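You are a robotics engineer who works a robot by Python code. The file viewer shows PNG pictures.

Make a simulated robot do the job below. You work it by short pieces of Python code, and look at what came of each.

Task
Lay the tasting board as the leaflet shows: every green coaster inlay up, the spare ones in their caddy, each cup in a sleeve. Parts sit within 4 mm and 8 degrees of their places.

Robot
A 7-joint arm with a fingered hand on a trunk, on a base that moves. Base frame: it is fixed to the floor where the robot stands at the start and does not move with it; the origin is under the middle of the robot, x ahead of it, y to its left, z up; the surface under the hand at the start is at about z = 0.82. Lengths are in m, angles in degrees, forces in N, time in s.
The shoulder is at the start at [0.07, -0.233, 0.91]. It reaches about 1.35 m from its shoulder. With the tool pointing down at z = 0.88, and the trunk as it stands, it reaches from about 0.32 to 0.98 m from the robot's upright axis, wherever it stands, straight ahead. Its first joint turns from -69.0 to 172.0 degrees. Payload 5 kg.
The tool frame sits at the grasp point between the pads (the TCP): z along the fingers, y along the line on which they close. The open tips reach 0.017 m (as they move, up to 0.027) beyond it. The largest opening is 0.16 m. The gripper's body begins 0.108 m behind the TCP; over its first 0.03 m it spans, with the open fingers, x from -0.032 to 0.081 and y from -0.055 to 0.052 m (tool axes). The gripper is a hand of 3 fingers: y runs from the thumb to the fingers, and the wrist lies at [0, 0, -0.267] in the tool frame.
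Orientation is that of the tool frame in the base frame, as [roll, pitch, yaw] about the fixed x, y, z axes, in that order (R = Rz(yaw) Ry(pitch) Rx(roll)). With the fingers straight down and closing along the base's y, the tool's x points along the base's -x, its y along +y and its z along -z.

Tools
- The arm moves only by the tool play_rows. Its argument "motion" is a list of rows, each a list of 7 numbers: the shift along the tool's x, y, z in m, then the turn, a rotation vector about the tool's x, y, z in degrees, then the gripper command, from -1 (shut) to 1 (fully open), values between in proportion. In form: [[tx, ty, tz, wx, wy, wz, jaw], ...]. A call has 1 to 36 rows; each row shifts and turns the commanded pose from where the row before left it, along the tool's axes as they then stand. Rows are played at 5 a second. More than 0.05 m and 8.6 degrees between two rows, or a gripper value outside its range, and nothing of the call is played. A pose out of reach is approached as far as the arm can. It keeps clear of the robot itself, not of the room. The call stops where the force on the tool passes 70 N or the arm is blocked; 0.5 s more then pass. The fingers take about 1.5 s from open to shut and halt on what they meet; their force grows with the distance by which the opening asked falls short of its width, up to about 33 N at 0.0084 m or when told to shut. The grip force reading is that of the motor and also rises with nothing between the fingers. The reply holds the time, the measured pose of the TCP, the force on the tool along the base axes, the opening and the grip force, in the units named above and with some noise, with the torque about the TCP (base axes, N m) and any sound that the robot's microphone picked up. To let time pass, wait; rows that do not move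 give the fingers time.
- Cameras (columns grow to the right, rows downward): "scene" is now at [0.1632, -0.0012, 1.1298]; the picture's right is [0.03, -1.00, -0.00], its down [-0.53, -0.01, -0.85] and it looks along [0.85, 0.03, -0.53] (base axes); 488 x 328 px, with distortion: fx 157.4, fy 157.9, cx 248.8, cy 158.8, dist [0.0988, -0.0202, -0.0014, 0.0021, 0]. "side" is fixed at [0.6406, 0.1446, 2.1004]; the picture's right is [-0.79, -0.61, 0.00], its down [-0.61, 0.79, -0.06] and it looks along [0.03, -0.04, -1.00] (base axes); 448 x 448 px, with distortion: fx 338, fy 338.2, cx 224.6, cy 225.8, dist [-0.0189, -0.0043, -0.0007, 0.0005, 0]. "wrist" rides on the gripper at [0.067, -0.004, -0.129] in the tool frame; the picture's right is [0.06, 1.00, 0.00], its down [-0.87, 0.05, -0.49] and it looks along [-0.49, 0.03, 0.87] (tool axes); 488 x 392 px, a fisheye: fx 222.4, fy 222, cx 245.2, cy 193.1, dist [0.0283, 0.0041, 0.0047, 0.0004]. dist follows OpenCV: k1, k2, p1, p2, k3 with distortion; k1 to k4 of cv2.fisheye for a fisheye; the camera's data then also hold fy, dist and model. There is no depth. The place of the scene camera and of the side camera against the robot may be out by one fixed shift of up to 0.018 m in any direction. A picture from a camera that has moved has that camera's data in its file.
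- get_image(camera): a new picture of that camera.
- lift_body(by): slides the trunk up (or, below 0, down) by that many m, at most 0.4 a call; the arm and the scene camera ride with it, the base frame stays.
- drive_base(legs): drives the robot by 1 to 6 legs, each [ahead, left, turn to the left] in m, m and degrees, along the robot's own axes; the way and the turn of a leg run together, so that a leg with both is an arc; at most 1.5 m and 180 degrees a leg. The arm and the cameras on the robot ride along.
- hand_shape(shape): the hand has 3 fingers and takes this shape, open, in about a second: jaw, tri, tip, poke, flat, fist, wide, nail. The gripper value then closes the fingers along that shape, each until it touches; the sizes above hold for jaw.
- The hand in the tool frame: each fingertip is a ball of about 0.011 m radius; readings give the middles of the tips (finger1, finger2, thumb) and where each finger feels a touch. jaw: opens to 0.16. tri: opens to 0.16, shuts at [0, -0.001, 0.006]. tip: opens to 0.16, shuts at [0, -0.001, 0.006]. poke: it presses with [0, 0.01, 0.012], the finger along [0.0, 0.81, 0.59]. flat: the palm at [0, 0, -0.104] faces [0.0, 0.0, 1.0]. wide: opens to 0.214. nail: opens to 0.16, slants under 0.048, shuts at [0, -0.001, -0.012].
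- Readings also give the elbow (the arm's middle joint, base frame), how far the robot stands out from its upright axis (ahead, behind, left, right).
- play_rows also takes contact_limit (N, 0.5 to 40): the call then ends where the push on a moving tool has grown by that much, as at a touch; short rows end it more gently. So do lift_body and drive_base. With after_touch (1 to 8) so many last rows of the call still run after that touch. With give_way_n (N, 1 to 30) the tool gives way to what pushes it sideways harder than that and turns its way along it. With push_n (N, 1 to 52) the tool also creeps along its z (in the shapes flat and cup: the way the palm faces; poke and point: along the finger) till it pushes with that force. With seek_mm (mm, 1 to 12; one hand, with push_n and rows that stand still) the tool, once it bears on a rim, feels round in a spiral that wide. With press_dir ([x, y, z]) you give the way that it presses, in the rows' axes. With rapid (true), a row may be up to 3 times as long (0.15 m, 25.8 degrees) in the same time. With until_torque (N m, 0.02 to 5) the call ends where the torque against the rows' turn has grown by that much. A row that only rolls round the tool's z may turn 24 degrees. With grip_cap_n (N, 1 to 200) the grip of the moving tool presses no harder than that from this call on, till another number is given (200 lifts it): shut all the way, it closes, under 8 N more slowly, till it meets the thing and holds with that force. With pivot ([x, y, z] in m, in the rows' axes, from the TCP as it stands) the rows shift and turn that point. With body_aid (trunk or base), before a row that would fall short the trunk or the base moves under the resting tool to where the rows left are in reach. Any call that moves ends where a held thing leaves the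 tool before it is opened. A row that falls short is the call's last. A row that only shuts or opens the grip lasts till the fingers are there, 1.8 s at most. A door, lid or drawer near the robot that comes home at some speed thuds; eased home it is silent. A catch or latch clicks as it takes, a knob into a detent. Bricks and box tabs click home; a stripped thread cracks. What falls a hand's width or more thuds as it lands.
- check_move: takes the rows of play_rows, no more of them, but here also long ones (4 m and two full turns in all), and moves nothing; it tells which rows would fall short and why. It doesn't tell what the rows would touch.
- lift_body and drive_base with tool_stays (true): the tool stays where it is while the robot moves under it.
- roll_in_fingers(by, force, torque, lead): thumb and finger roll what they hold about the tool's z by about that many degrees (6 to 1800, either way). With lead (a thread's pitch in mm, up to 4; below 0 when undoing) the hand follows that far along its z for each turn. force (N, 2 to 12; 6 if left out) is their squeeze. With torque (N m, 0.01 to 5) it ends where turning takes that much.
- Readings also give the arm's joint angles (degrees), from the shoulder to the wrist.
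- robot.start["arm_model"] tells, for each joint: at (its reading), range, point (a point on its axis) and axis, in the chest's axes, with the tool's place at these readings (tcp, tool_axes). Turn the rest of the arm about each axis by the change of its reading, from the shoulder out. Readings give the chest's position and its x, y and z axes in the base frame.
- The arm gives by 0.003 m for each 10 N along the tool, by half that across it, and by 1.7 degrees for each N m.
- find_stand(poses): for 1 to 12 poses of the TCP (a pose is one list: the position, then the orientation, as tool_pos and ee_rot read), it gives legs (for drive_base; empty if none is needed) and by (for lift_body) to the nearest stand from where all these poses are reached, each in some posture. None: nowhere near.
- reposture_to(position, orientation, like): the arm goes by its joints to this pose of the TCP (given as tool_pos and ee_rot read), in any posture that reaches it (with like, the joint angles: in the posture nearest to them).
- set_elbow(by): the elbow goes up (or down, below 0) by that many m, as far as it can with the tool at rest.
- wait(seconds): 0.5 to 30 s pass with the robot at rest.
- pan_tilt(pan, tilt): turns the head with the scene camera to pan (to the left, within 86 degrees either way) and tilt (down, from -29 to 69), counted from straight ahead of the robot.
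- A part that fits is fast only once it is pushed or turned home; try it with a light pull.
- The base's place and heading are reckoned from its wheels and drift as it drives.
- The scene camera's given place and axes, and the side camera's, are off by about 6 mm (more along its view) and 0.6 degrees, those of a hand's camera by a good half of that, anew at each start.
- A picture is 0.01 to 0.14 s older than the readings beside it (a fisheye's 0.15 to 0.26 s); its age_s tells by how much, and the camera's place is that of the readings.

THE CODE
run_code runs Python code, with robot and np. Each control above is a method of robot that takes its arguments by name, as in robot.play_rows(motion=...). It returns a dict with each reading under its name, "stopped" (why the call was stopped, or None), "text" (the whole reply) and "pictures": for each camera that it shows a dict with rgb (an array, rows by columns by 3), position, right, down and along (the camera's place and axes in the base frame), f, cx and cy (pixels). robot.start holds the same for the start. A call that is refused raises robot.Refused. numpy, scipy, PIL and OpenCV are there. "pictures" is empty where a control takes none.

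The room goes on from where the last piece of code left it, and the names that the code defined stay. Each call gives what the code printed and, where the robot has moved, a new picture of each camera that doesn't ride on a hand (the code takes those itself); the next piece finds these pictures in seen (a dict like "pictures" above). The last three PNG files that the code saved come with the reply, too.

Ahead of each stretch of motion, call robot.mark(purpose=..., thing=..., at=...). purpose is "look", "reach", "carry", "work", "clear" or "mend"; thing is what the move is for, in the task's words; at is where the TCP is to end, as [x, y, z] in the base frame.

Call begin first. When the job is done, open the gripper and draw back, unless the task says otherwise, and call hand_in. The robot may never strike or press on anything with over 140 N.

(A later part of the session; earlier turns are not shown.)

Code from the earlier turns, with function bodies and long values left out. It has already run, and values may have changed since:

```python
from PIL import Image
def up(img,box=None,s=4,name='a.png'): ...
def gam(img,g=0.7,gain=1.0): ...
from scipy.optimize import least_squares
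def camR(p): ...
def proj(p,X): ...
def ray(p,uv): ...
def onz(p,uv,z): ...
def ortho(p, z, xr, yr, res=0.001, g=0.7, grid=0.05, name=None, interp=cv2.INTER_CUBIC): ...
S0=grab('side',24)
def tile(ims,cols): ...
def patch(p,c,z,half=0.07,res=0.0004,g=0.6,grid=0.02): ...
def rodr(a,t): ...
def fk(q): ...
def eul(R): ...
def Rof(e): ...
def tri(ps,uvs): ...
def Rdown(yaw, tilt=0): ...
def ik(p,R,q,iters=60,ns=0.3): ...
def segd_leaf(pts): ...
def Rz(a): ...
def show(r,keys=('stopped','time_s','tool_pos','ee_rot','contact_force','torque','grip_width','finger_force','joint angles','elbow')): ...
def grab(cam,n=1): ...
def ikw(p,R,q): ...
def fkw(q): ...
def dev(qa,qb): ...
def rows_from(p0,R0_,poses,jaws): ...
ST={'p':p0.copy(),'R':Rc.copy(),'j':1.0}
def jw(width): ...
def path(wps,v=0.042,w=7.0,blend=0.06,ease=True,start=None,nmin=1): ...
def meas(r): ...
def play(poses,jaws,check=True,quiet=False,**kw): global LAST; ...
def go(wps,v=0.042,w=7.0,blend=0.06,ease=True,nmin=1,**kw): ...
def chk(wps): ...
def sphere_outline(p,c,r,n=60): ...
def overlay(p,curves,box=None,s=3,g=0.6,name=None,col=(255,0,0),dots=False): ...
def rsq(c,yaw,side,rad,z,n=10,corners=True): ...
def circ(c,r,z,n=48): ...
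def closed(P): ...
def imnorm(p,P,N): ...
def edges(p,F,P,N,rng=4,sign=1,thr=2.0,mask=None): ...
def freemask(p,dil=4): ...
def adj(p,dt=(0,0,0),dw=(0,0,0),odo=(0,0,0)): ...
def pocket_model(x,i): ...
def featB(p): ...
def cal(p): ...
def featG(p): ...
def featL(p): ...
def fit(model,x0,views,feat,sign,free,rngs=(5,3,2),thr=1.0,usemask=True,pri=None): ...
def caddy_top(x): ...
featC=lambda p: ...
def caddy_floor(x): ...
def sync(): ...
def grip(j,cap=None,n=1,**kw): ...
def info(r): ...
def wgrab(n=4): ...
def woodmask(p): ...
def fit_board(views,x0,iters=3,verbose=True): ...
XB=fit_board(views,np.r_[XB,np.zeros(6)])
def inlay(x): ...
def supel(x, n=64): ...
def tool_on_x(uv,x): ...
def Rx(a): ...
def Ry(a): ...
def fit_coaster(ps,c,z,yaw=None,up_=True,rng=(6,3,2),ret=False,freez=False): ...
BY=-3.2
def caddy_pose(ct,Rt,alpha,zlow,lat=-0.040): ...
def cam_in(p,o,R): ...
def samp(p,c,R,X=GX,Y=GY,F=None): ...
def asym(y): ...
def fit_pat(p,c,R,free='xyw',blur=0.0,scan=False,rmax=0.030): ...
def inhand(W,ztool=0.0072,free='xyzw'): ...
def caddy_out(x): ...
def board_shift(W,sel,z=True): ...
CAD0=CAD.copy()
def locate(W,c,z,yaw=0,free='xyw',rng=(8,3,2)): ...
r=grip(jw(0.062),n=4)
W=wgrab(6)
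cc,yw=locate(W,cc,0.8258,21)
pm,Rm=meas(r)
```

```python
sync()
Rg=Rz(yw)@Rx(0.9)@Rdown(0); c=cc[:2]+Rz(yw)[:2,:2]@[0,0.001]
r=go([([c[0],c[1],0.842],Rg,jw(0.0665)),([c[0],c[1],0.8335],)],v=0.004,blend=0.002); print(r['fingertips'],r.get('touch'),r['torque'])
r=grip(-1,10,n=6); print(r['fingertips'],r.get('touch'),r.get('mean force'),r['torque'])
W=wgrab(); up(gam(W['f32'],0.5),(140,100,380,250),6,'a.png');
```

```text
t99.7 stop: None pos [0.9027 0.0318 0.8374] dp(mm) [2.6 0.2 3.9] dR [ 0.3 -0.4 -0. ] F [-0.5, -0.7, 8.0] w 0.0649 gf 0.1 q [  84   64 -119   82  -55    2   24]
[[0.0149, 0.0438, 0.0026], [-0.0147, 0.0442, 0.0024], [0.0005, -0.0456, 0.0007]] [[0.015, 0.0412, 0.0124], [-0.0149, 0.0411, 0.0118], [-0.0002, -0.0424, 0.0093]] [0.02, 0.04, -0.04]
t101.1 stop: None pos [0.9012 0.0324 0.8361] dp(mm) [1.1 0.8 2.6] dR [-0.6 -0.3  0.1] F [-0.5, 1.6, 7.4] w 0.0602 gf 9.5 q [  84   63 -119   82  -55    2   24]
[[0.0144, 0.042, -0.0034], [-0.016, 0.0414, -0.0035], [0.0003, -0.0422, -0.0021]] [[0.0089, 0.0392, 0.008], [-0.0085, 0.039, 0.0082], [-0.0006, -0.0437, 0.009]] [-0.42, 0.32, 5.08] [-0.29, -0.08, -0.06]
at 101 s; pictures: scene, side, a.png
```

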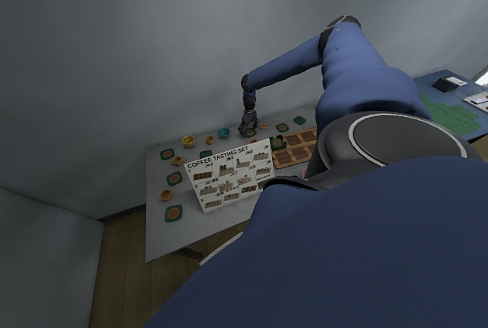

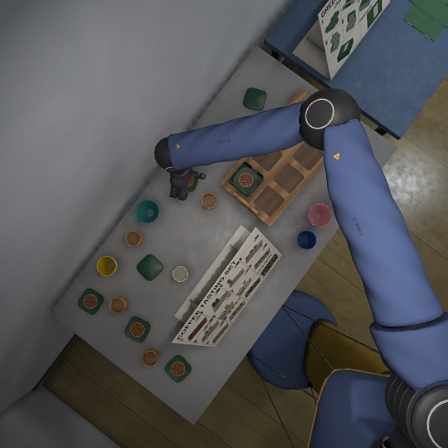

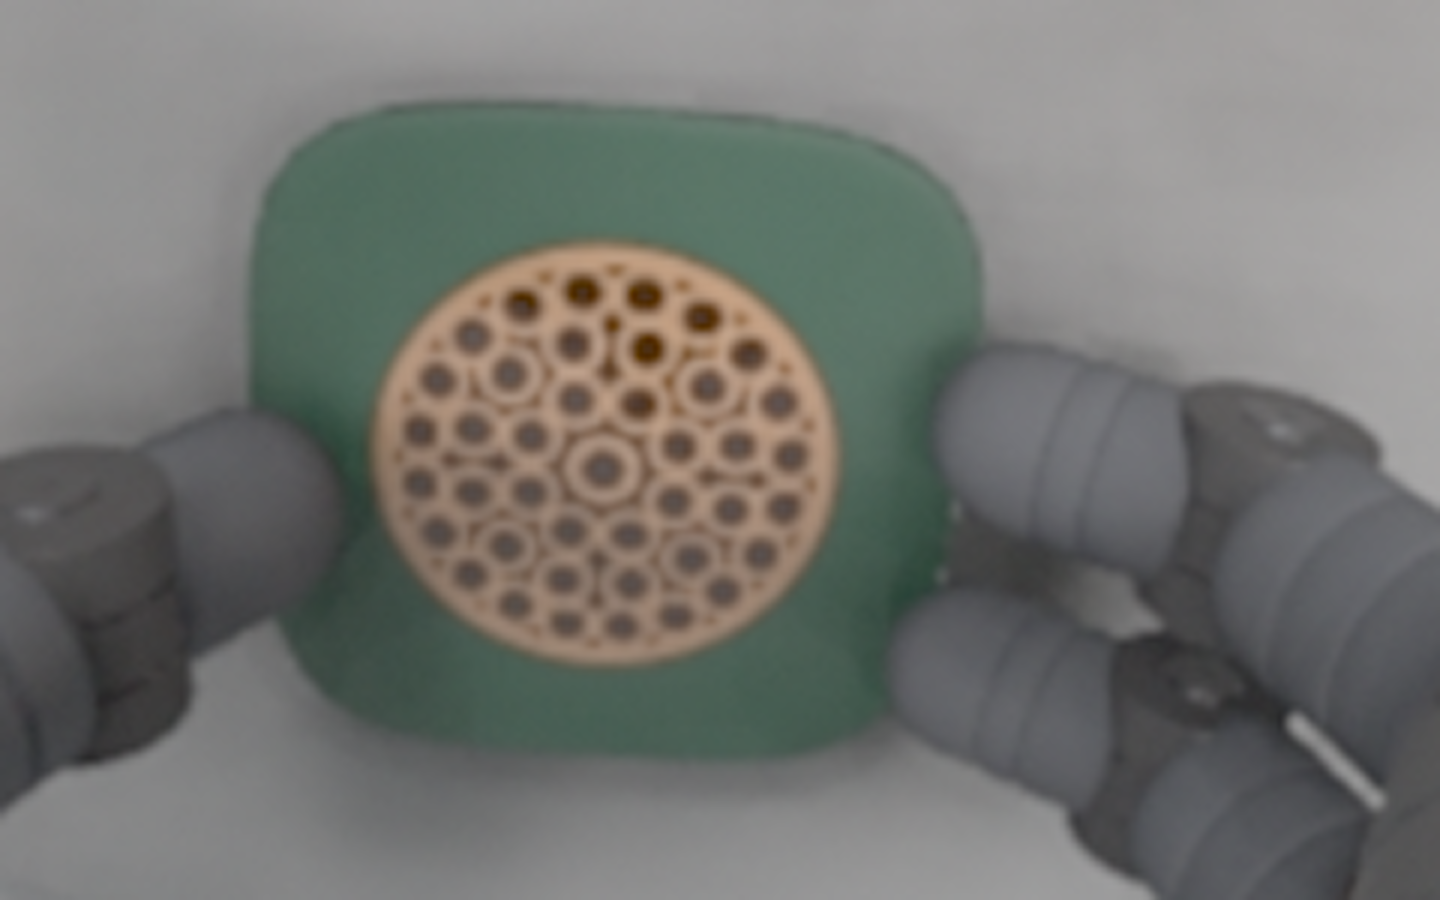

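```python
robot.mark(purpose='carry',thing='spare coaster',at=[0.722,-0.106,0.88])
r=go([(ST['p']+[0,0,0.025],)],v=0.006); print(r['fingertips'],r.get('touch'))
W=wgrab(); up(gam(W['f32'],0.5),(140,100,380,250),6,'a.png')
if not r['stopped']: ct,Rt=inhand(W,0.008,'xyzwt')
```

```text
t102.7 stop: None pos [0.9001 0.0305 0.8571] dp(mm) [-0.  -1.1 -1.4] dR [-0.3 -0.   0.1] F [0.4, 0.1, -1.2] w 0.0599 gf 9.9 q [  86   65 -118   84  -57    2   24]
[[0.0152, 0.0411, -0.0039], [-0.0159, 0.0409, -0.0043], [0.0, -0.0439, -0.0021]] [[0.0087, 0.0388, 0.008], [-0.0091, 0.0384, 0.0079], [0.0009, -0.0442, 0.0107]]
 in hand (z-up frame): [-1.5 -3.7 -8. ] [ 2.5  0.2 -0. ] 0.894
at 103 s; pictures: scene, side, a.png
```

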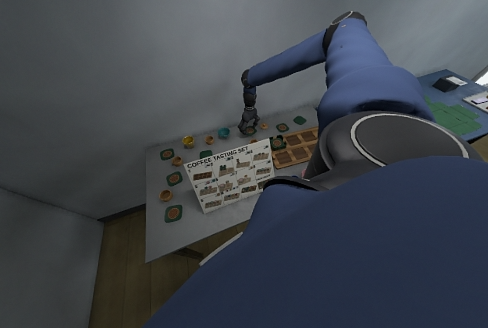

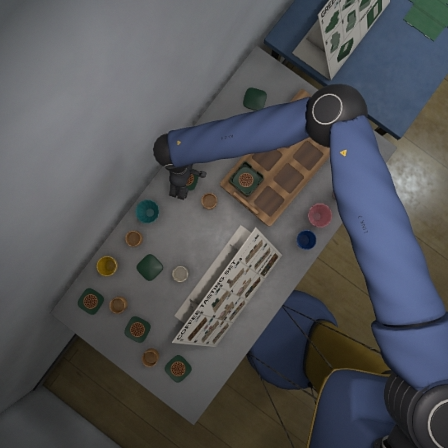

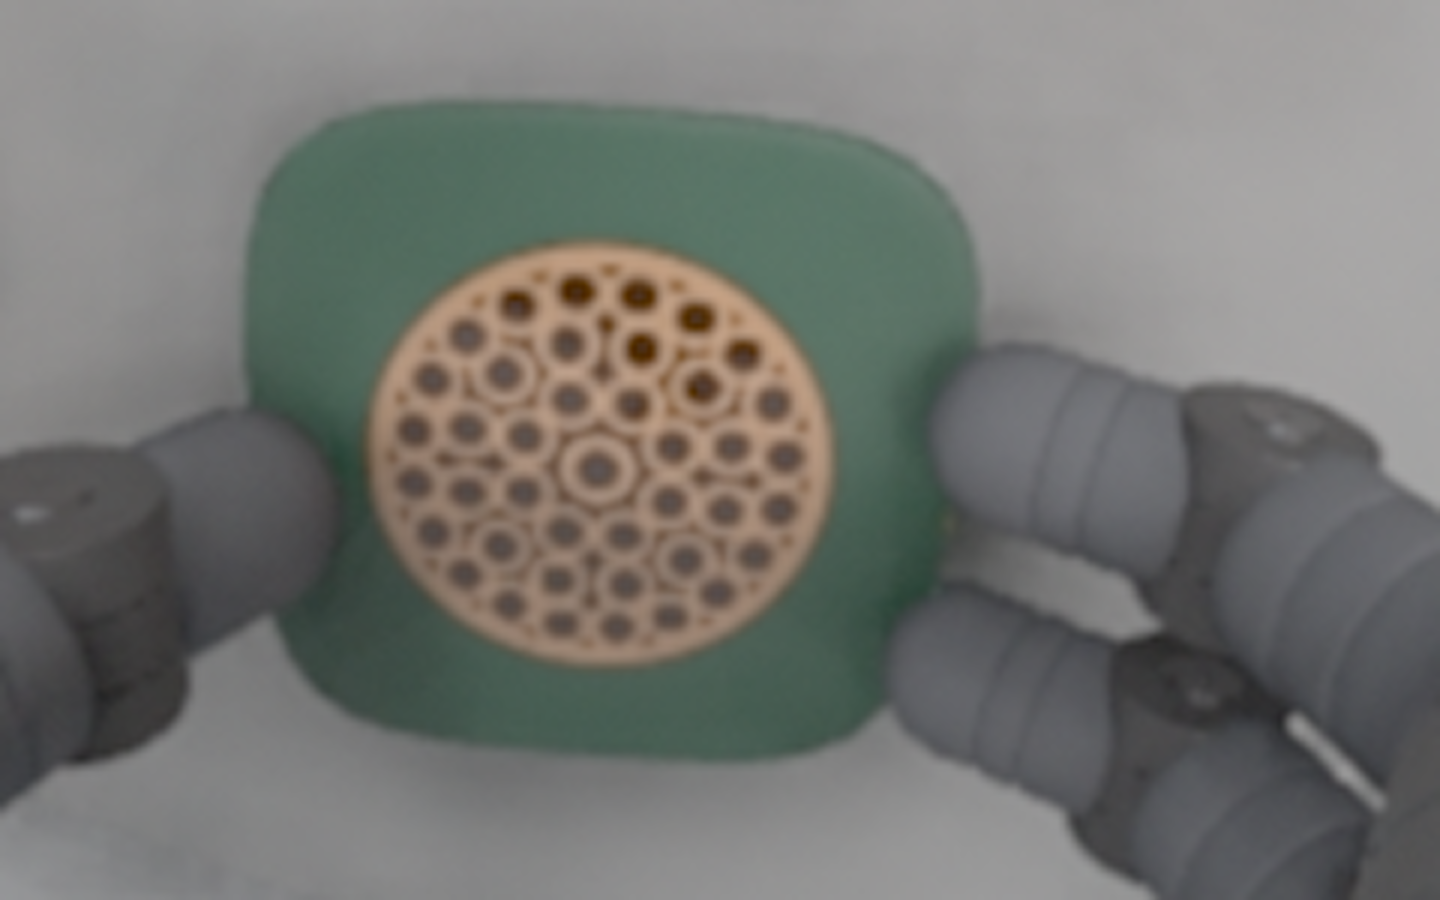

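```python
pc,Rc_=caddy_pose(ct,Rt,11.5,0.8555); print(pc,eul(Rc_))
sync()
r=go([(ST['p']+[-0.005,0,0.06],),(pc+[0,0,0.055],Rc_),(pc+[0,0,0.022],)],blend=0.04)
W=wgrab(); ct,Rt=inhand(W,0.008,'xyzwt'); db=board_shift(W,[0,1,5,6]); CAD=CAD0+db[:2]+[0.0004,-0.0014]
overlay(cal(W),[closed(rsq(CAD,BY,0.0884,0.009,0.870+db[2])[0]),closed(rsq(CAD,BY,0.0955,0.0125,0.870+db[2])[0])],(140,70,340,240),6,name='a.png');
```

```text
[ 0.724  -0.1032  0.8781] [170.9735   0.1586 176.8238]
t105.0 stop: None pos [ 0.7252 -0.1016  0.8999] dp(mm) [ 1.2  1.6 -0.2] dR [ 0.3  0.  -0.2] F [-0.6, -0.6, -0.6] w 0.0599 gf 10.1 q [  85   92 -115  105  -55    0   38]
 in hand (z-up frame): [-2.4 -2.6 -6.7] [ 2.2  0.7 -0. ] 0.787
 board shift mm [-0.4  0.1  0.8] med 0.29 75
at 105 s; pictures: scene, side, a.png
```

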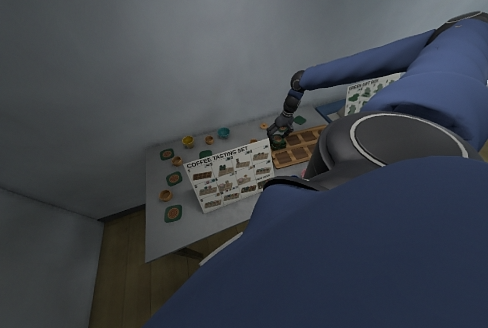

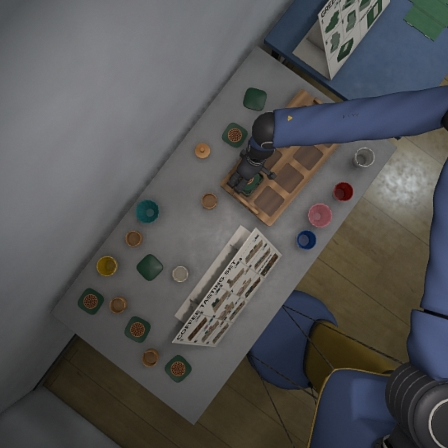

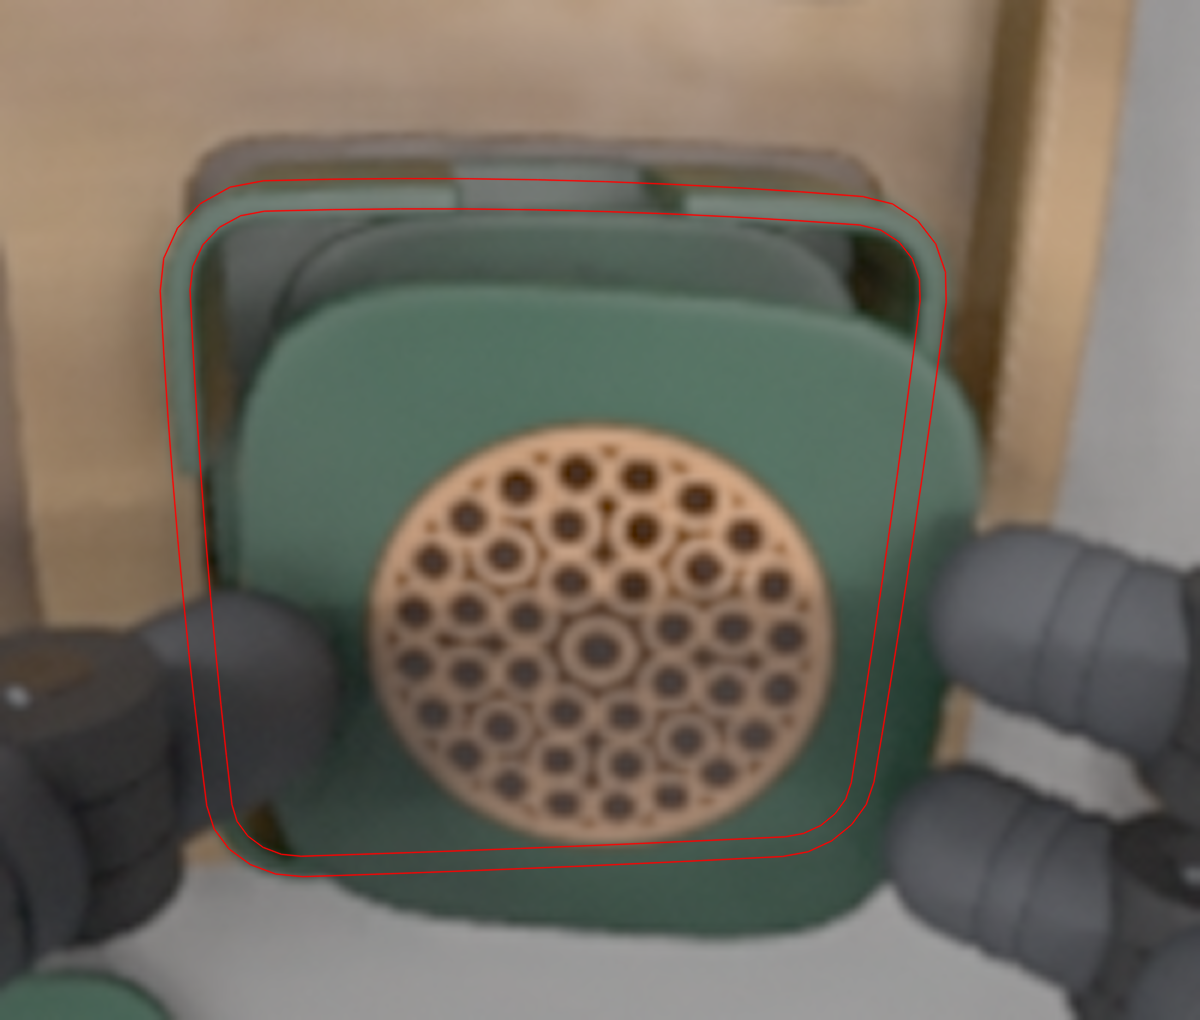

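```python
pc,Rc_=caddy_pose(ct,Rt,11.5,0.8555+db[2],lat=-0.0405); print(pc,eul(Rc_))
sync()
r=go([(pc+[0,0,0.016],Rc_),(pc,)],v=0.005,blend=0.002,ease=False,contact_limit=2); print(r.get('touch'))
W=wgrab(); a=up(gam(W['f32'],0.6),(130,80,370,260),3,'a.png');
if not r['stopped']:
    robot.mark(purpose='clear',thing='spare coaster',at=[0.722,-0.106,0.92])
    r=grip(jw(0.069)); print(r['fingertips'],r.get('touch'))
    W=wgrab(); b=up(gam(W['f32'],0.6),(130,80,370,260),3,'a.png'); Image.fromarray(tile([a,b],2)).save('a.png')
    cc,_=locate(W,CAD,0.859,BY,'xyzwt'); print((cc[:2]-CAD)*1e3)
```

```text
[ 0.7226 -0.1052  0.8775] [170.6662   0.6808 176.7272]
t106.3 stop: None pos [ 0.7211 -0.1038  0.8785] dp(mm) [-1.5  1.4  1. ] dR [-0.1  0.1  0.1] F [0.2, 1.0, -0.1] w 0.0599 gf 10.0 q [  83   91 -116  104  -52   -1   38]
[[0.009, 0.0385, 0.0078], [-0.0093, 0.0379, 0.007], [0.0005, -0.0454, 0.0104]]
t107.6 stop: None pos [ 0.7214 -0.1038  0.8793] dp(mm) [-1.2  1.4  1.8] dR [-0.4  0.2 -0. ] F [-0.1, 1.1, 2.2] w 0.0688 gf 0.0 q [  83   91 -116  104  -52   -1   38]
[[0.0146, 0.0463, 0.0035], [-0.0151, 0.0458, 0.0035], [-0.0002, -0.0456, 0.0022]] [None, None, [0.0003, -0.0467, 0.0131]]
 coaster [ 0.7207 -0.1065  0.8621] [ 5.6 -0.  -3.5] score 0.774 r 0.0281 (0.51, 38)
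[ 0.4066 -1.1675]
at 108 s; pictures: scene, side, a.png
```

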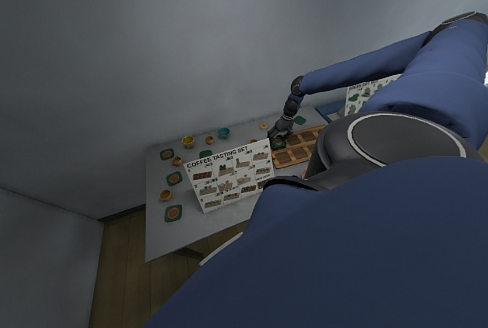

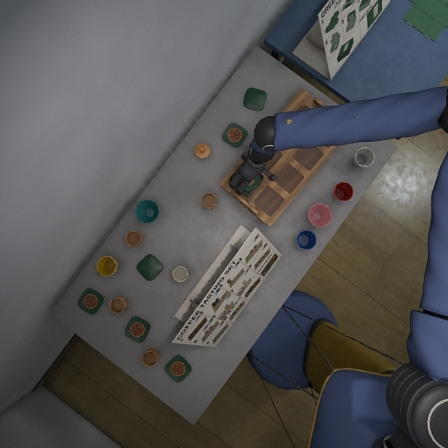

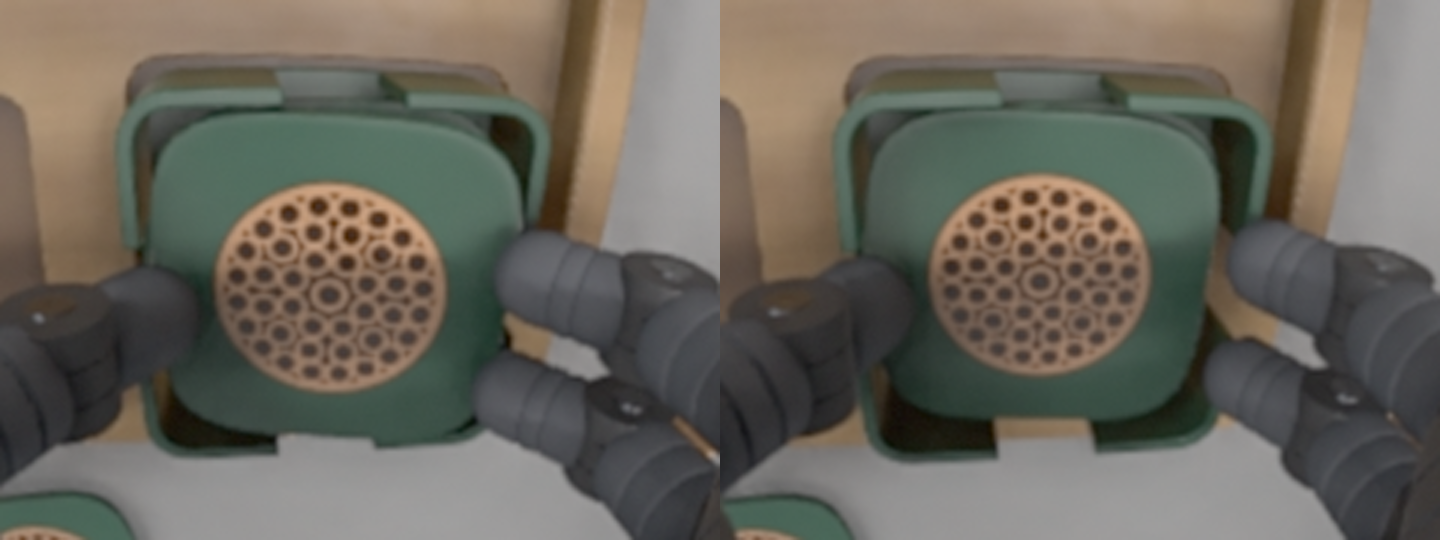

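```python
sync(); p=ST['p'].copy()
robot.mark(purpose='reach',thing='coaster',at=[0.862,-0.219,0.835])
r=go([(p+[0,0,0.045],),([0.855,-0.212,0.915],Rz(4.7)@Rx(0.9)@Rdown(0),jw(0.0665)),([0.862,-0.218,0.862],)],blend=0.035)
W=wgrab(); cc,yw=locate(W,(0.862,-0.2185),0.8258,4.7); print(r['fingertips']); up(gam(W['f32'],0.6),None,2.5,'a.png');
```

```text
t109.8 stop: None pos [ 0.8632 -0.2198  0.8612] dp(mm) [ 1.2 -1.8 -0.8] dR [ 0.5 -0.3  0. ] F [-0.6, 0.0, 0.4] w 0.0669 gf 0.1 q [  85   80 -119   77  -55    7   19]
 coaster [ 0.8613 -0.2192  0.8258] [0.  0.  4.8] score 0.907 r 0.0273 (0.05, 40)
[[0.0156, 0.0436, 0.0021], [-0.0146, 0.0441, 0.0024], [0.0001, -0.0445, 0.0012]]
at 110 s; pictures: scene, side, a.png
```

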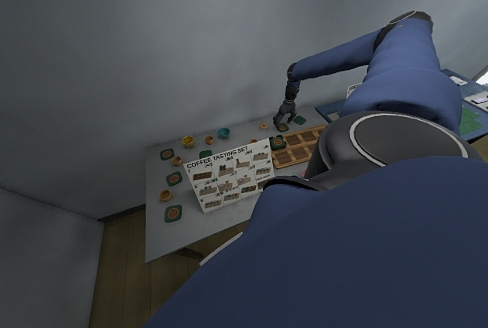

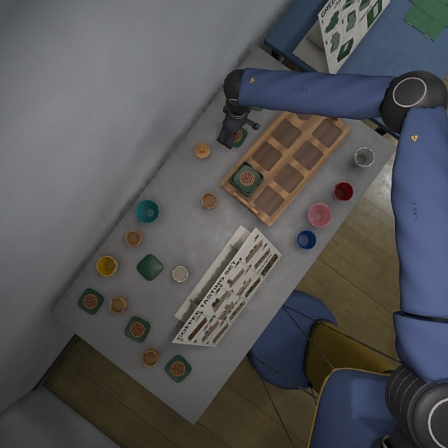

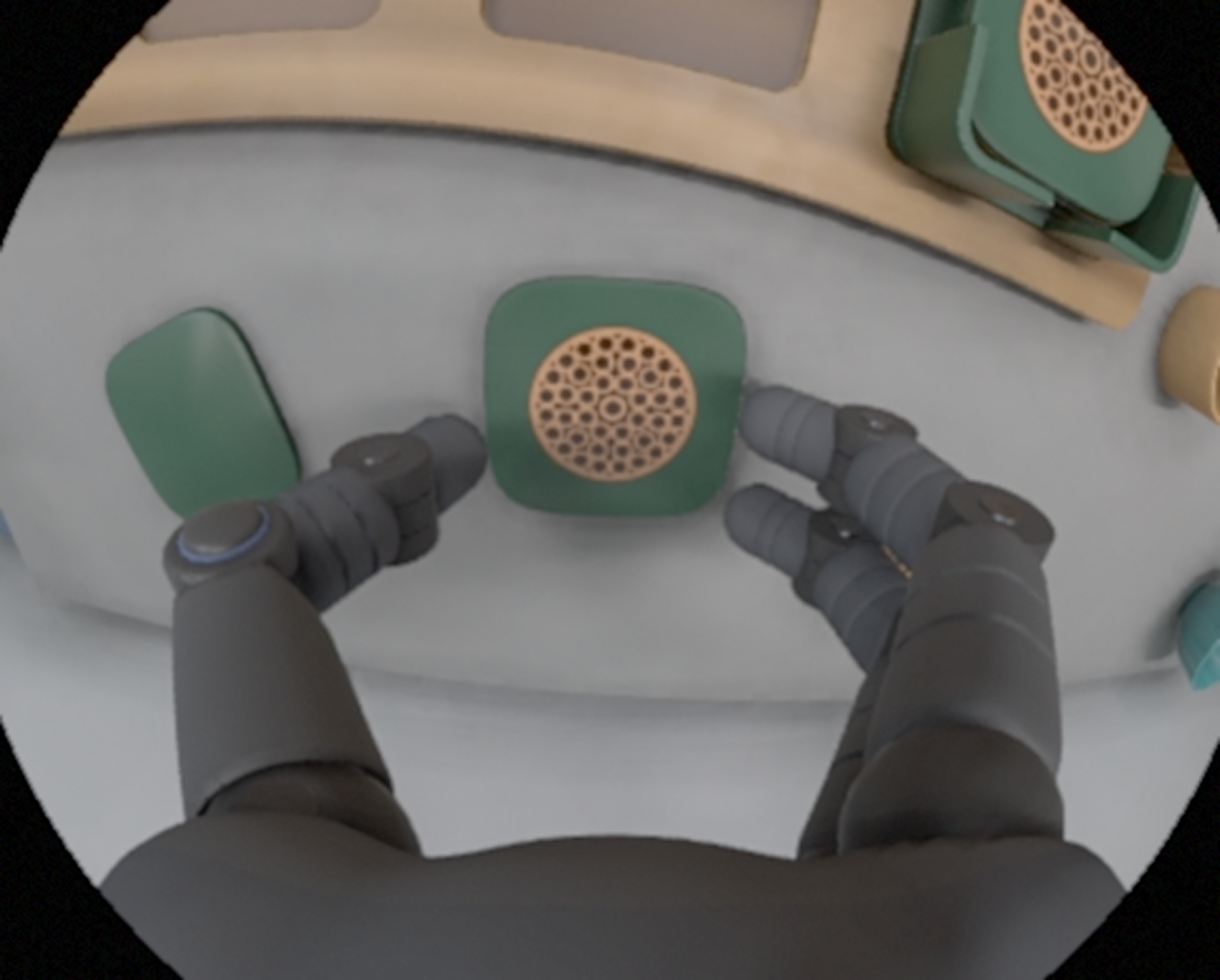

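```python
def hook(cc,yw,z=0.834):
    sync()
    Rg=Rz(yw)@Rx(0.9)@Rdown(0); c=cc[:2]+Rz(yw)[:2,:2]@[0,0.0012]
    r=go([([c[0],c[1],z+0.009],Rg,jw(0.0665)),([c[0],c[1],z],)],v=0.008,blend=0.004); print(' ',r['fingertips'],r.get('touch'))
    t=r.get('touch')
    if not t or sum(a is not None for a in t)<2: raise RuntimeError('no touch')
    r=grip(-1,10,n=5); print(' ',r['fingertips'],r.get('touch'),r.get('mean force'))
    if not(0.056<r['grip_width']<0.0635 and r['finger_force']>7): raise RuntimeError('odd grip')
    return r
def pocket(i): return XB[12+3*i:14+3*i].copy()
def flat_pose(ct,Rt,xy,ztop,yaw=BY):
    R=Rz(yaw)@Rt.T; return np.r_[xy,ztop]-R@ct,R
ct0=np.array([0.001,-0.003,0.0075]); Rt0=np.diag([-1.,1,-1])@Rx(2.3)
hook(cc,yw)
robot.mark(purpose='carry',thing='coaster',at=[*pocket(5),0.85])
pc,Rc_=flat_pose(ct0,Rt0,pocket(5),0.8425); p=ST['p'].copy()
r=go([(p+[0,0,0.055],),(pc+[0,0,0.04],Rc_),(pc+[0,0,0.012],)],v=0.03,blend=0.03); print(r.get('touch'))
W=wgrab(); ct,Rt=inhand(W,0.008,'xyzwt'); db=board_shift(W,[0,1,2,6,7]); up(gam(W['f32'],0.6),None,2.5,'a.png');
```

```text
t111.5 stop: None pos [ 0.86   -0.2187  0.8368] dp(mm) [-1.2 -0.7  2.8] dR [-0.1 -0.1 -0.2] F [-1.0, -0.8, 12.7] w 0.0662 gf 0.0 q [  82   78 -119   76  -53    7   20]
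  [[0.0156, 0.0436, 0.0021], [-0.0146, 0.0441, 0.0024], [0.0002, -0.0461, 0.001]] [[0.0144, 0.0406, 0.0111], [-0.0157, 0.0398, 0.011], [-0.0007, -0.0428, 0.0097]]
t112.6 stop: None pos [ 0.8607 -0.2169  0.8369] dp(mm) [-0.5  1.1  2.9] dR [-0.4 -0.2 -0.2] F [-1.7, 1.6, 8.8] w 0.06 gf 9.8 q [  82   78 -119   76  -53    7   20]
  [[0.0153, 0.0413, -0.0049], [-0.0148, 0.0408, -0.0046], [-0.0008, -0.0439, -0.003]] [[0.0092, 0.0383, 0.0084], [-0.0086, 0.0378, 0.0079], [-0.0001, -0.044, 0.0097]] [-0.73, 0.33, 6.19]
t115.1 stop: None pos [ 0.714  -0.2203  0.8634] dp(mm) [-0.8  0.9  1.5] dR [0.4 0.1 0.1] F [-0.4, -1.1, 1.8] w 0.0602 gf 9.6 q [  81   92 -116   98  -56   -6   32]
[[0.0096, 0.0367, 0.0075], [-0.0086, 0.0369, 0.0086], [0.0005, -0.0462, 0.0131]]
 in hand (z-up frame): [ 1.1 -4.8 -9.5] [3.2 0.2 0.1] 0.8
 board shift mm [-0.  -0.6 -0.7] med 0.28 92
at 115 s; pictures: scene, side, a.png
```

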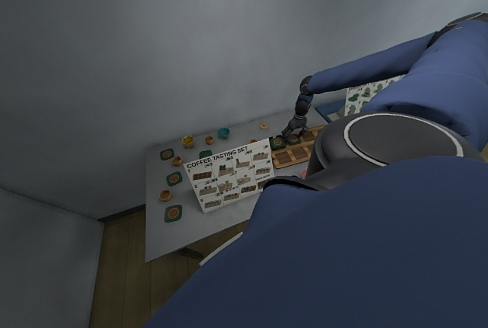

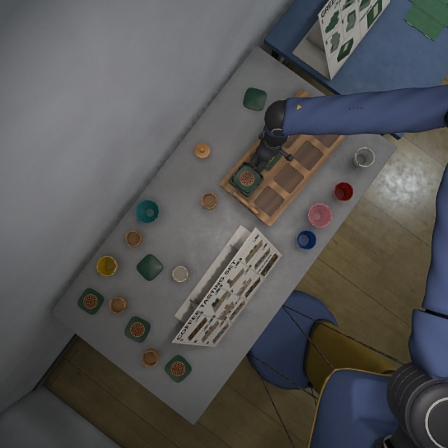

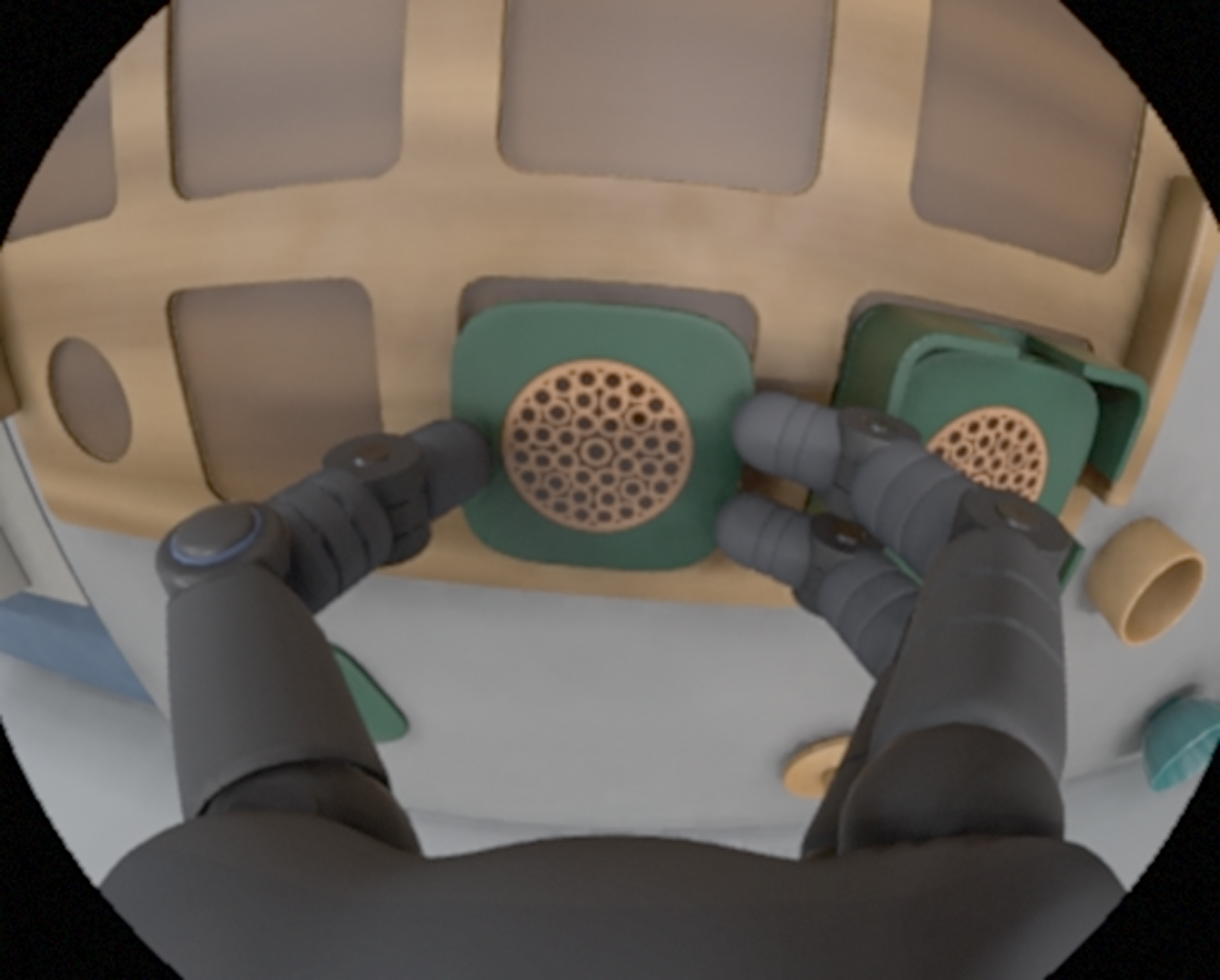

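```python
def set_coaster(i,ct,Rt,db):
    pc,Rc_=flat_pose(ct,Rt,pocket(i)+db[:2],0.8425+db[2]); sync()
    r=go([(pc+[0,0,0.006],Rc_),(pc+[0,0,-0.006],)],v=0.004,blend=0.002,ease=False,contact_limit=2)
    W=wgrab(); pm,Rm=W['tool']; d=board_shift(W,SEL); c,R=inhand(W,0.008,'xyzwt'); e=pm+Rm@c-np.r_[pocket(i),0.8425]-d
    print(' off pocket mm',np.round(e*1e3,1),np.round(eul(Rm@R)-[0,0,BY],1),r.get('touch')); return e,W
SEL=[0,1,2,6,7]
e,W=set_coaster(5,ct,Rt,db); up(gam(W['f32'],0.6),(130,80,370,260),5,'a.png');
```

```text
t116.0 stop: stopped in row 2: the force on the tool changed by as much as was asked; the commanded pose now lies on the row's line, as far along as the tool got pos [ 0.7141 -0.2206  0.863 ] dp(mm) [ 1.3 -1.  18. ] dR [0.8 0.3 0.3] F [0.6, -3.0, 1.2] w 0.0603 gf 9.7 q [  81   92 -115   98  -57   -6   32]
 board shift mm [ 0.4 -1.4 -1.4] med 0.28 96
 in hand (z-up frame): [  0.4  -5.5 -11.2] [3.  0.5 0.1] 0.801
 off pocket mm [ 0.2 -0.8 10.9] [0.6 0.7 0.2] [[0.0095, 0.037, 0.0084], [-0.0091, 0.0364, 0.0078], [0.0002, -0.0455, 0.0113]]
at 116 s; pictures: scene, side, a.png
```

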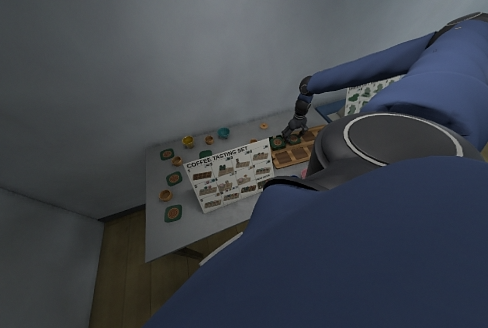

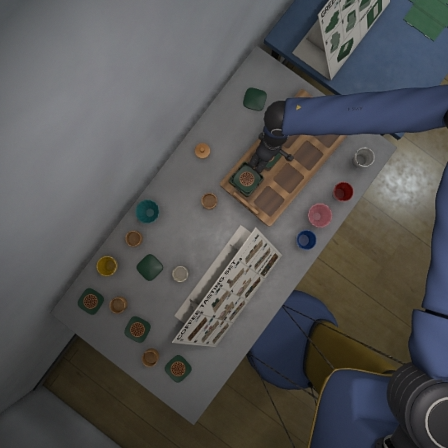

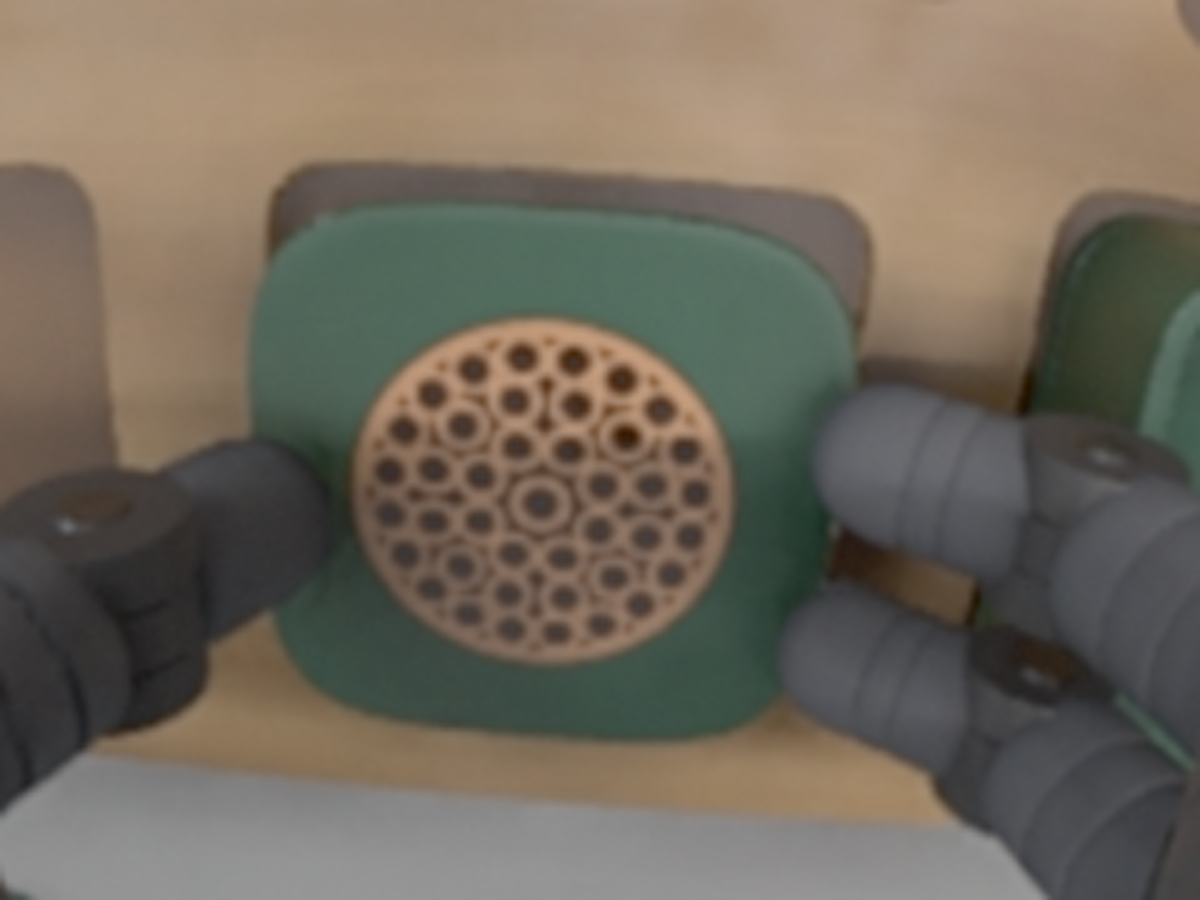

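```python
r=robot.wait(seconds=0.6); LAST=r; print(r['text'])
S=grab('side',6); Cc=grab('scene',6)
Image.fromarray(tile([up(gam(S['f32'],0.6),(210,110,310,210),7),up(gam(Cc['f32'],0.6),(255,100,325,170),10)],2)).save('a.png')
```

```text
time_s: 116.5
tool_pos: [0.7138, -0.2203, 0.8636]
ee_rot: [-177.3, 0.1, 176.9]
contact_force: [1.0, -3.5, 1.5]
mean force: [0.36, -3.38, 1.54]
torque: [0.16, 0.0, -0.07]
grip_width: 0.0603
finger_force: 10.1
shape: nail
fingertips: [[0.0152, 0.0404, -0.0023], [-0.0152, 0.0401, -0.0035], [-0.0002, -0.044, -0.002]]
touch: [[0.0088, 0.0372, 0.0081], [-0.0086, 0.0365, 0.0081], [0.0001, -0.0462, 0.0121]]
joint angles: [80.5, 92.4, -115.3, 98.3, -56.8, -7.1, 32.3]
elbow: [0.3999, -0.3616, 1.4737]
trunk travel left (down, up): [-0.879, 0.061]
robot x, y, heading: [-0.0033, 0.333, 24.4]
stands out: [0.49, 0.28, 0.28, 0.889]
chest position: [0.0042, 0.3226, 1.4888]
chest axes: [[0.9091, 0.4165, -0.0016], [-0.4165, 0.9091, 0.007], [0.0043, -0.0057, 1.0]]
head pan, tilt: [-45.0, 55.0]
at 117 s; pictures: scene, side, a.png
```

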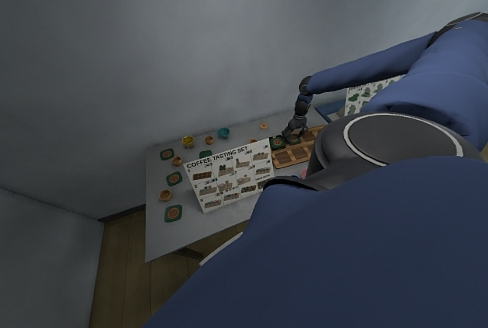

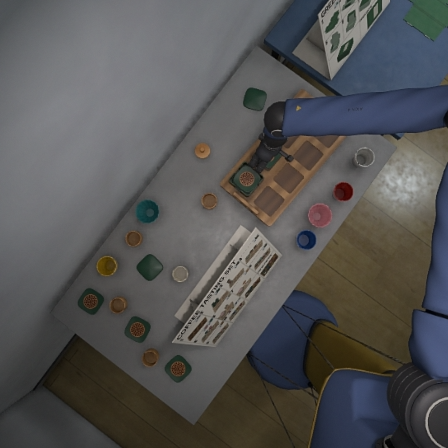

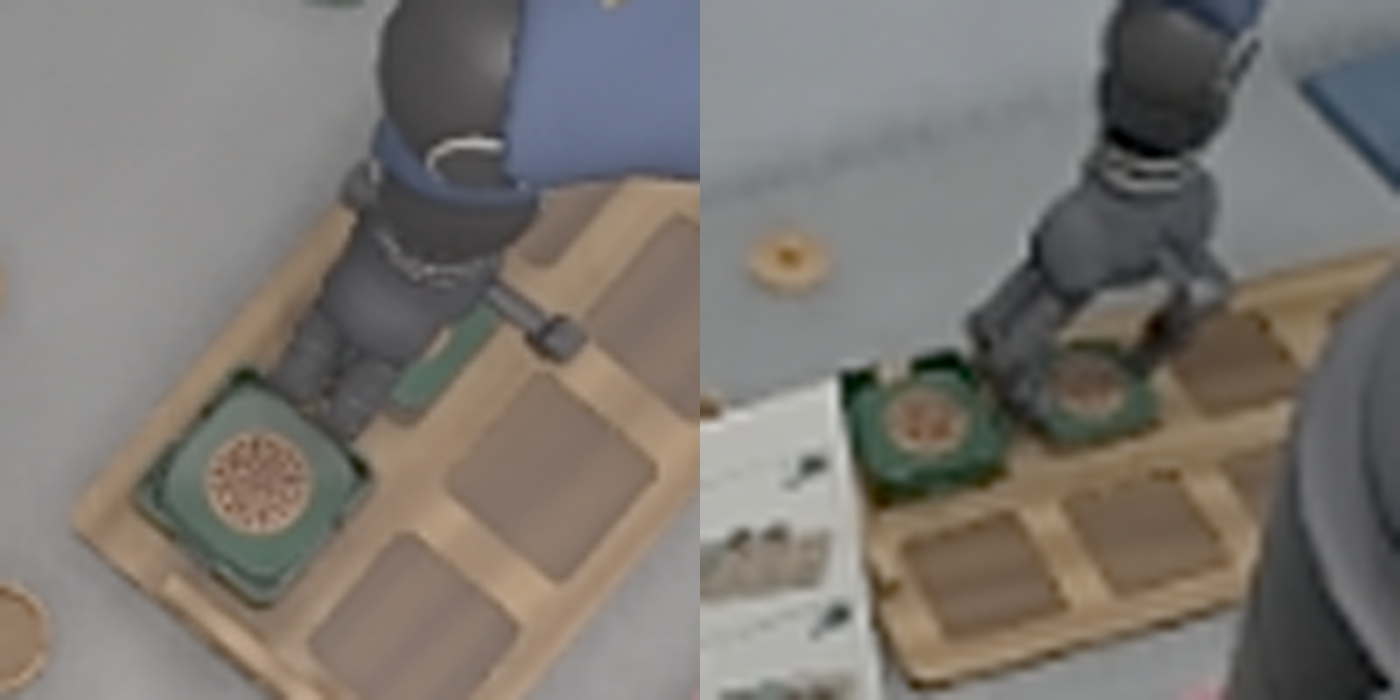

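```python
robot.mark(purpose='mend',thing='coaster',at=[*pocket(5),0.85])
sync(); p=ST['p'].copy()
pc,Rc_=flat_pose(ct,Rt,pocket(5),0.8425,BY+90)
r=go([(p+[0,-0.004,0.022],),(pc+[0,0,0.042],Rz(-25)@Rc_),(pc+[0,0,0.012],Rc_)],v=0.03,w=8,blend=0.01); print(r.get('touch'))
W=wgrab(); ct,Rt=inhand(W,0.008,'xyzwt'); SEL=[1,2,3,6,7]; db=board_shift(W,SEL)
CAD=CAD0+db[:2]+[0.0004,-0.0014]
overlay(cal(W),[closed(rsq(CAD,BY,0.0955,0.0125,0.870+db[2])[0])]+[closed(pocket_model(XB,i)[0]+db) for i in SEL+[4]],None,3,name='a.png');
```

```text
t119.6 stop: None pos [ 0.7083 -0.224   0.8621] dp(mm) [ 0.1  1.3 -1.6] dR [-0.5 -0.2 -0.2] F [-0.1, 0.3, -1.4] w 0.0604 gf 10.1 q [  73   95 -109  100  -51   -7  -59]
[[0.0097, 0.0379, 0.0079], [-0.0085, 0.0377, 0.0077], [-0.0002, -0.0446, 0.0129]]
 in hand (z-up frame): [-0.6 -4.  -8.7] [ 2.1  0.8 -0.1] 0.795
 board shift mm [ 3.1  0.2 -1.9] med 0.88 43
at 120 s; pictures: scene, side, a.png
```

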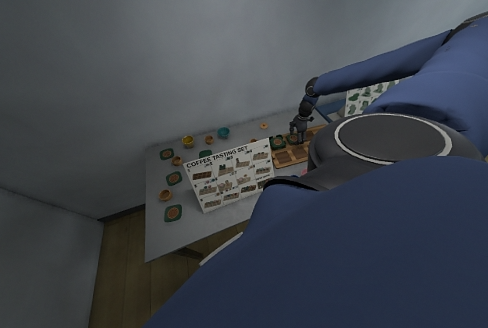

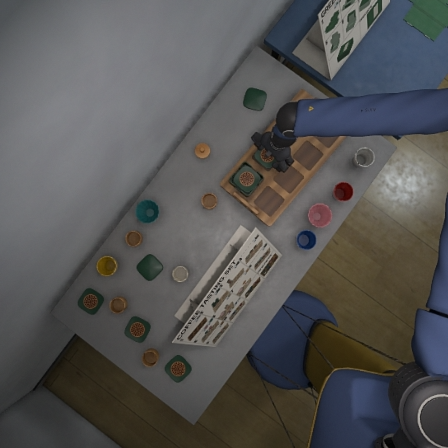

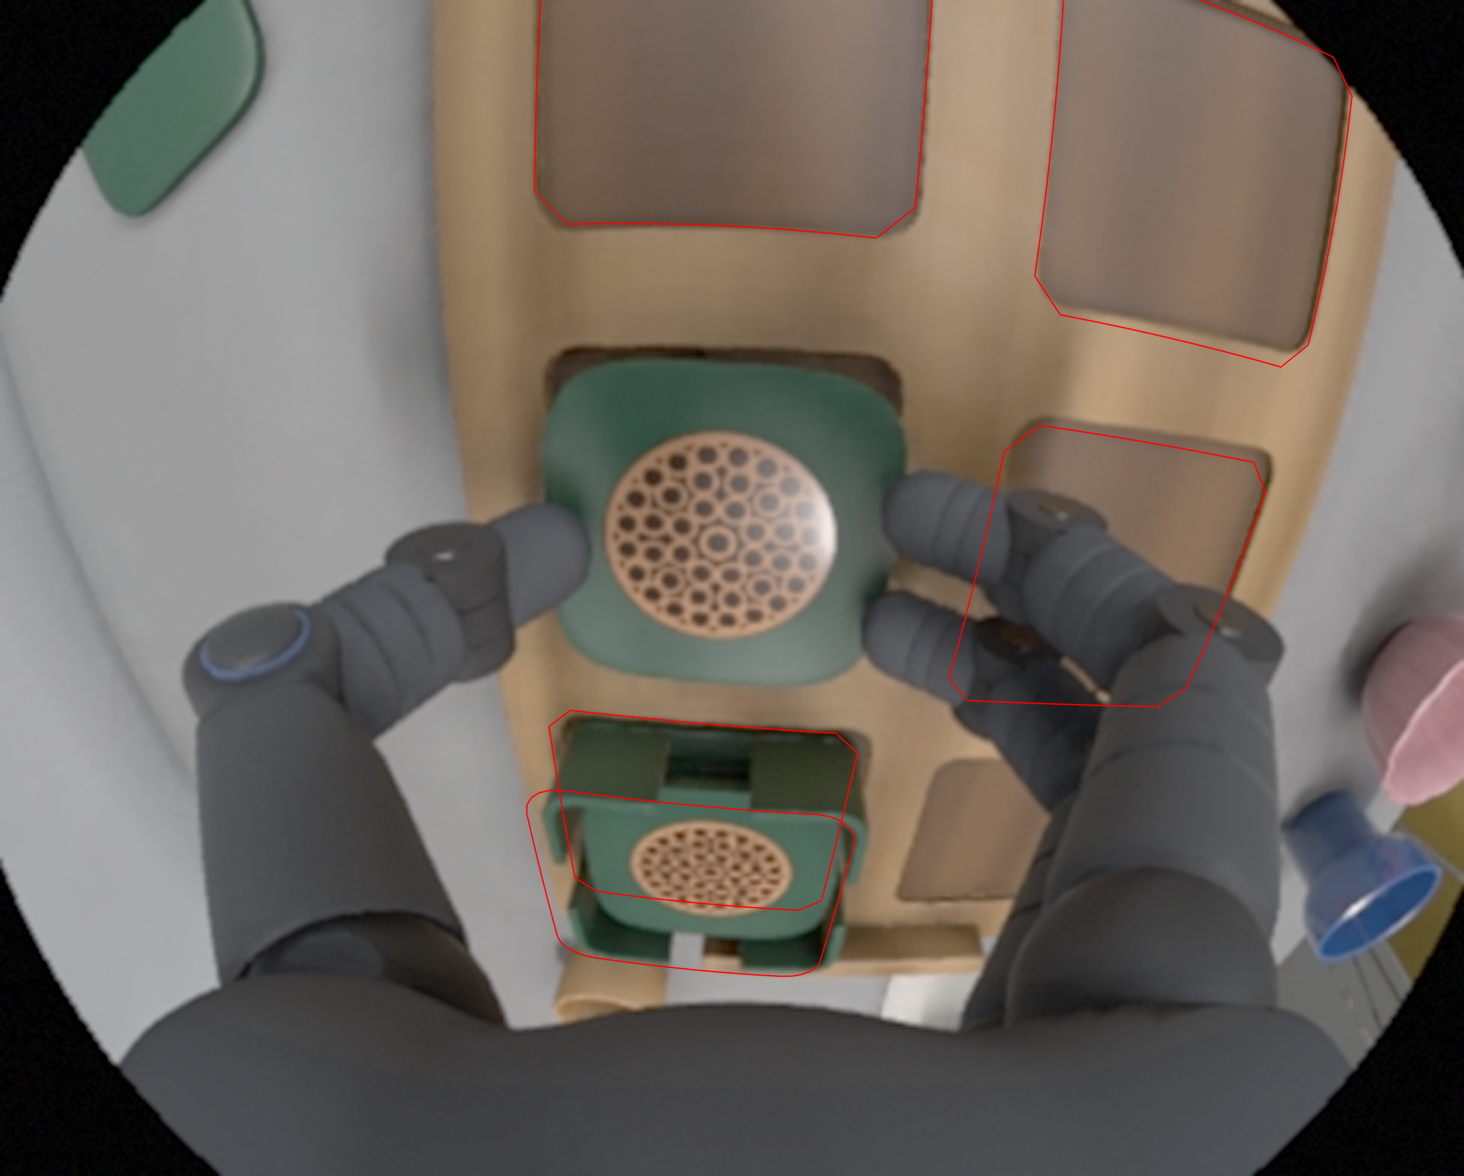

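```python
def board_pose(p,sel,x0=(0,0,0,0),rngs=(7,4,2.5),freez=True,mask=True):
    F=featB(p); m=woodmask(p) if mask else None; v=np.array(x0,float); c0=np.array([0.655,-0.27,0])
    M=[pocket_model(XB,i) for i in sel]; P0=np.vstack([a for a,b in M]); N0=np.vstack([b for a,b in M])
    def mod(v): return (P0-c0)@Rz(v[2]).T+c0+np.array([v[0],v[1],v[3]])/1e3
    for rg in rngs:
        e,n,ok=edges(p,F,mod(v),N0,rg,1,1.5,m)
        s=least_squares(lambda u:np.r_[((proj(p,mod(u))-e)*n).sum(1)[ok],u[3]*(0.1 if freez else 100)],v,loss='cauchy',f_scale=0.5); v=s.x
    print(' board dx,dy,dyaw,dz',np.round(v,2),'med',np.round(np.median(np.abs(s.fun)),2),ok.sum()); return v,(lambda P:(np.asarray(P)-c0)@Rz(v[2]).T+c0+np.array([v[0],v[1],v[3]])/1e3)
S=grab('side',10)
v0,_=board_pose(S0,[0,1,2,3],(6,6,0,0),(2,1.5,1.5),False,False); v1,_=board_pose(S,[0,1,2,3],(6,6,0,0),(2,1.5,1.5),False,False)
v,TB=board_pose(cal(W),[0,1,2,5,6])
overlay(cal(W),[closed(TB(rsq(CAD0+[0.0004,-0.0014],BY,0.0955,0.0125,0.870)[0]))]+[closed(TB(pocket_model(XB,i)[0])) for i in range(8)],None,3,name='a.png')
A=ortho(S0,0.8375,(0.5,0.83),(-0.56,0.02),0.0008,grid=0); B=ortho(S,0.8375,(0.5,0.83),(-0.56,0.02),0.0008,grid=0)
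Image.fromarray(tile([A,B,np.clip(128+3*(A.astype(int)-B),0,255).astype(np.uint8)],2)).save('b.png')
```

```text
board dx,dy,dyaw,dz [6.8  4.32 0.28 0.  ] med 0.12 128
 board dx,dy,dyaw,dz [6.64 4.56 0.24 0.  ] med 0.15 112
 board dx,dy,dyaw,dz [ 1.53 -1.13  1.49 -3.07] med 0.37 64
at 120 s; pictures: a.png, b.png
```

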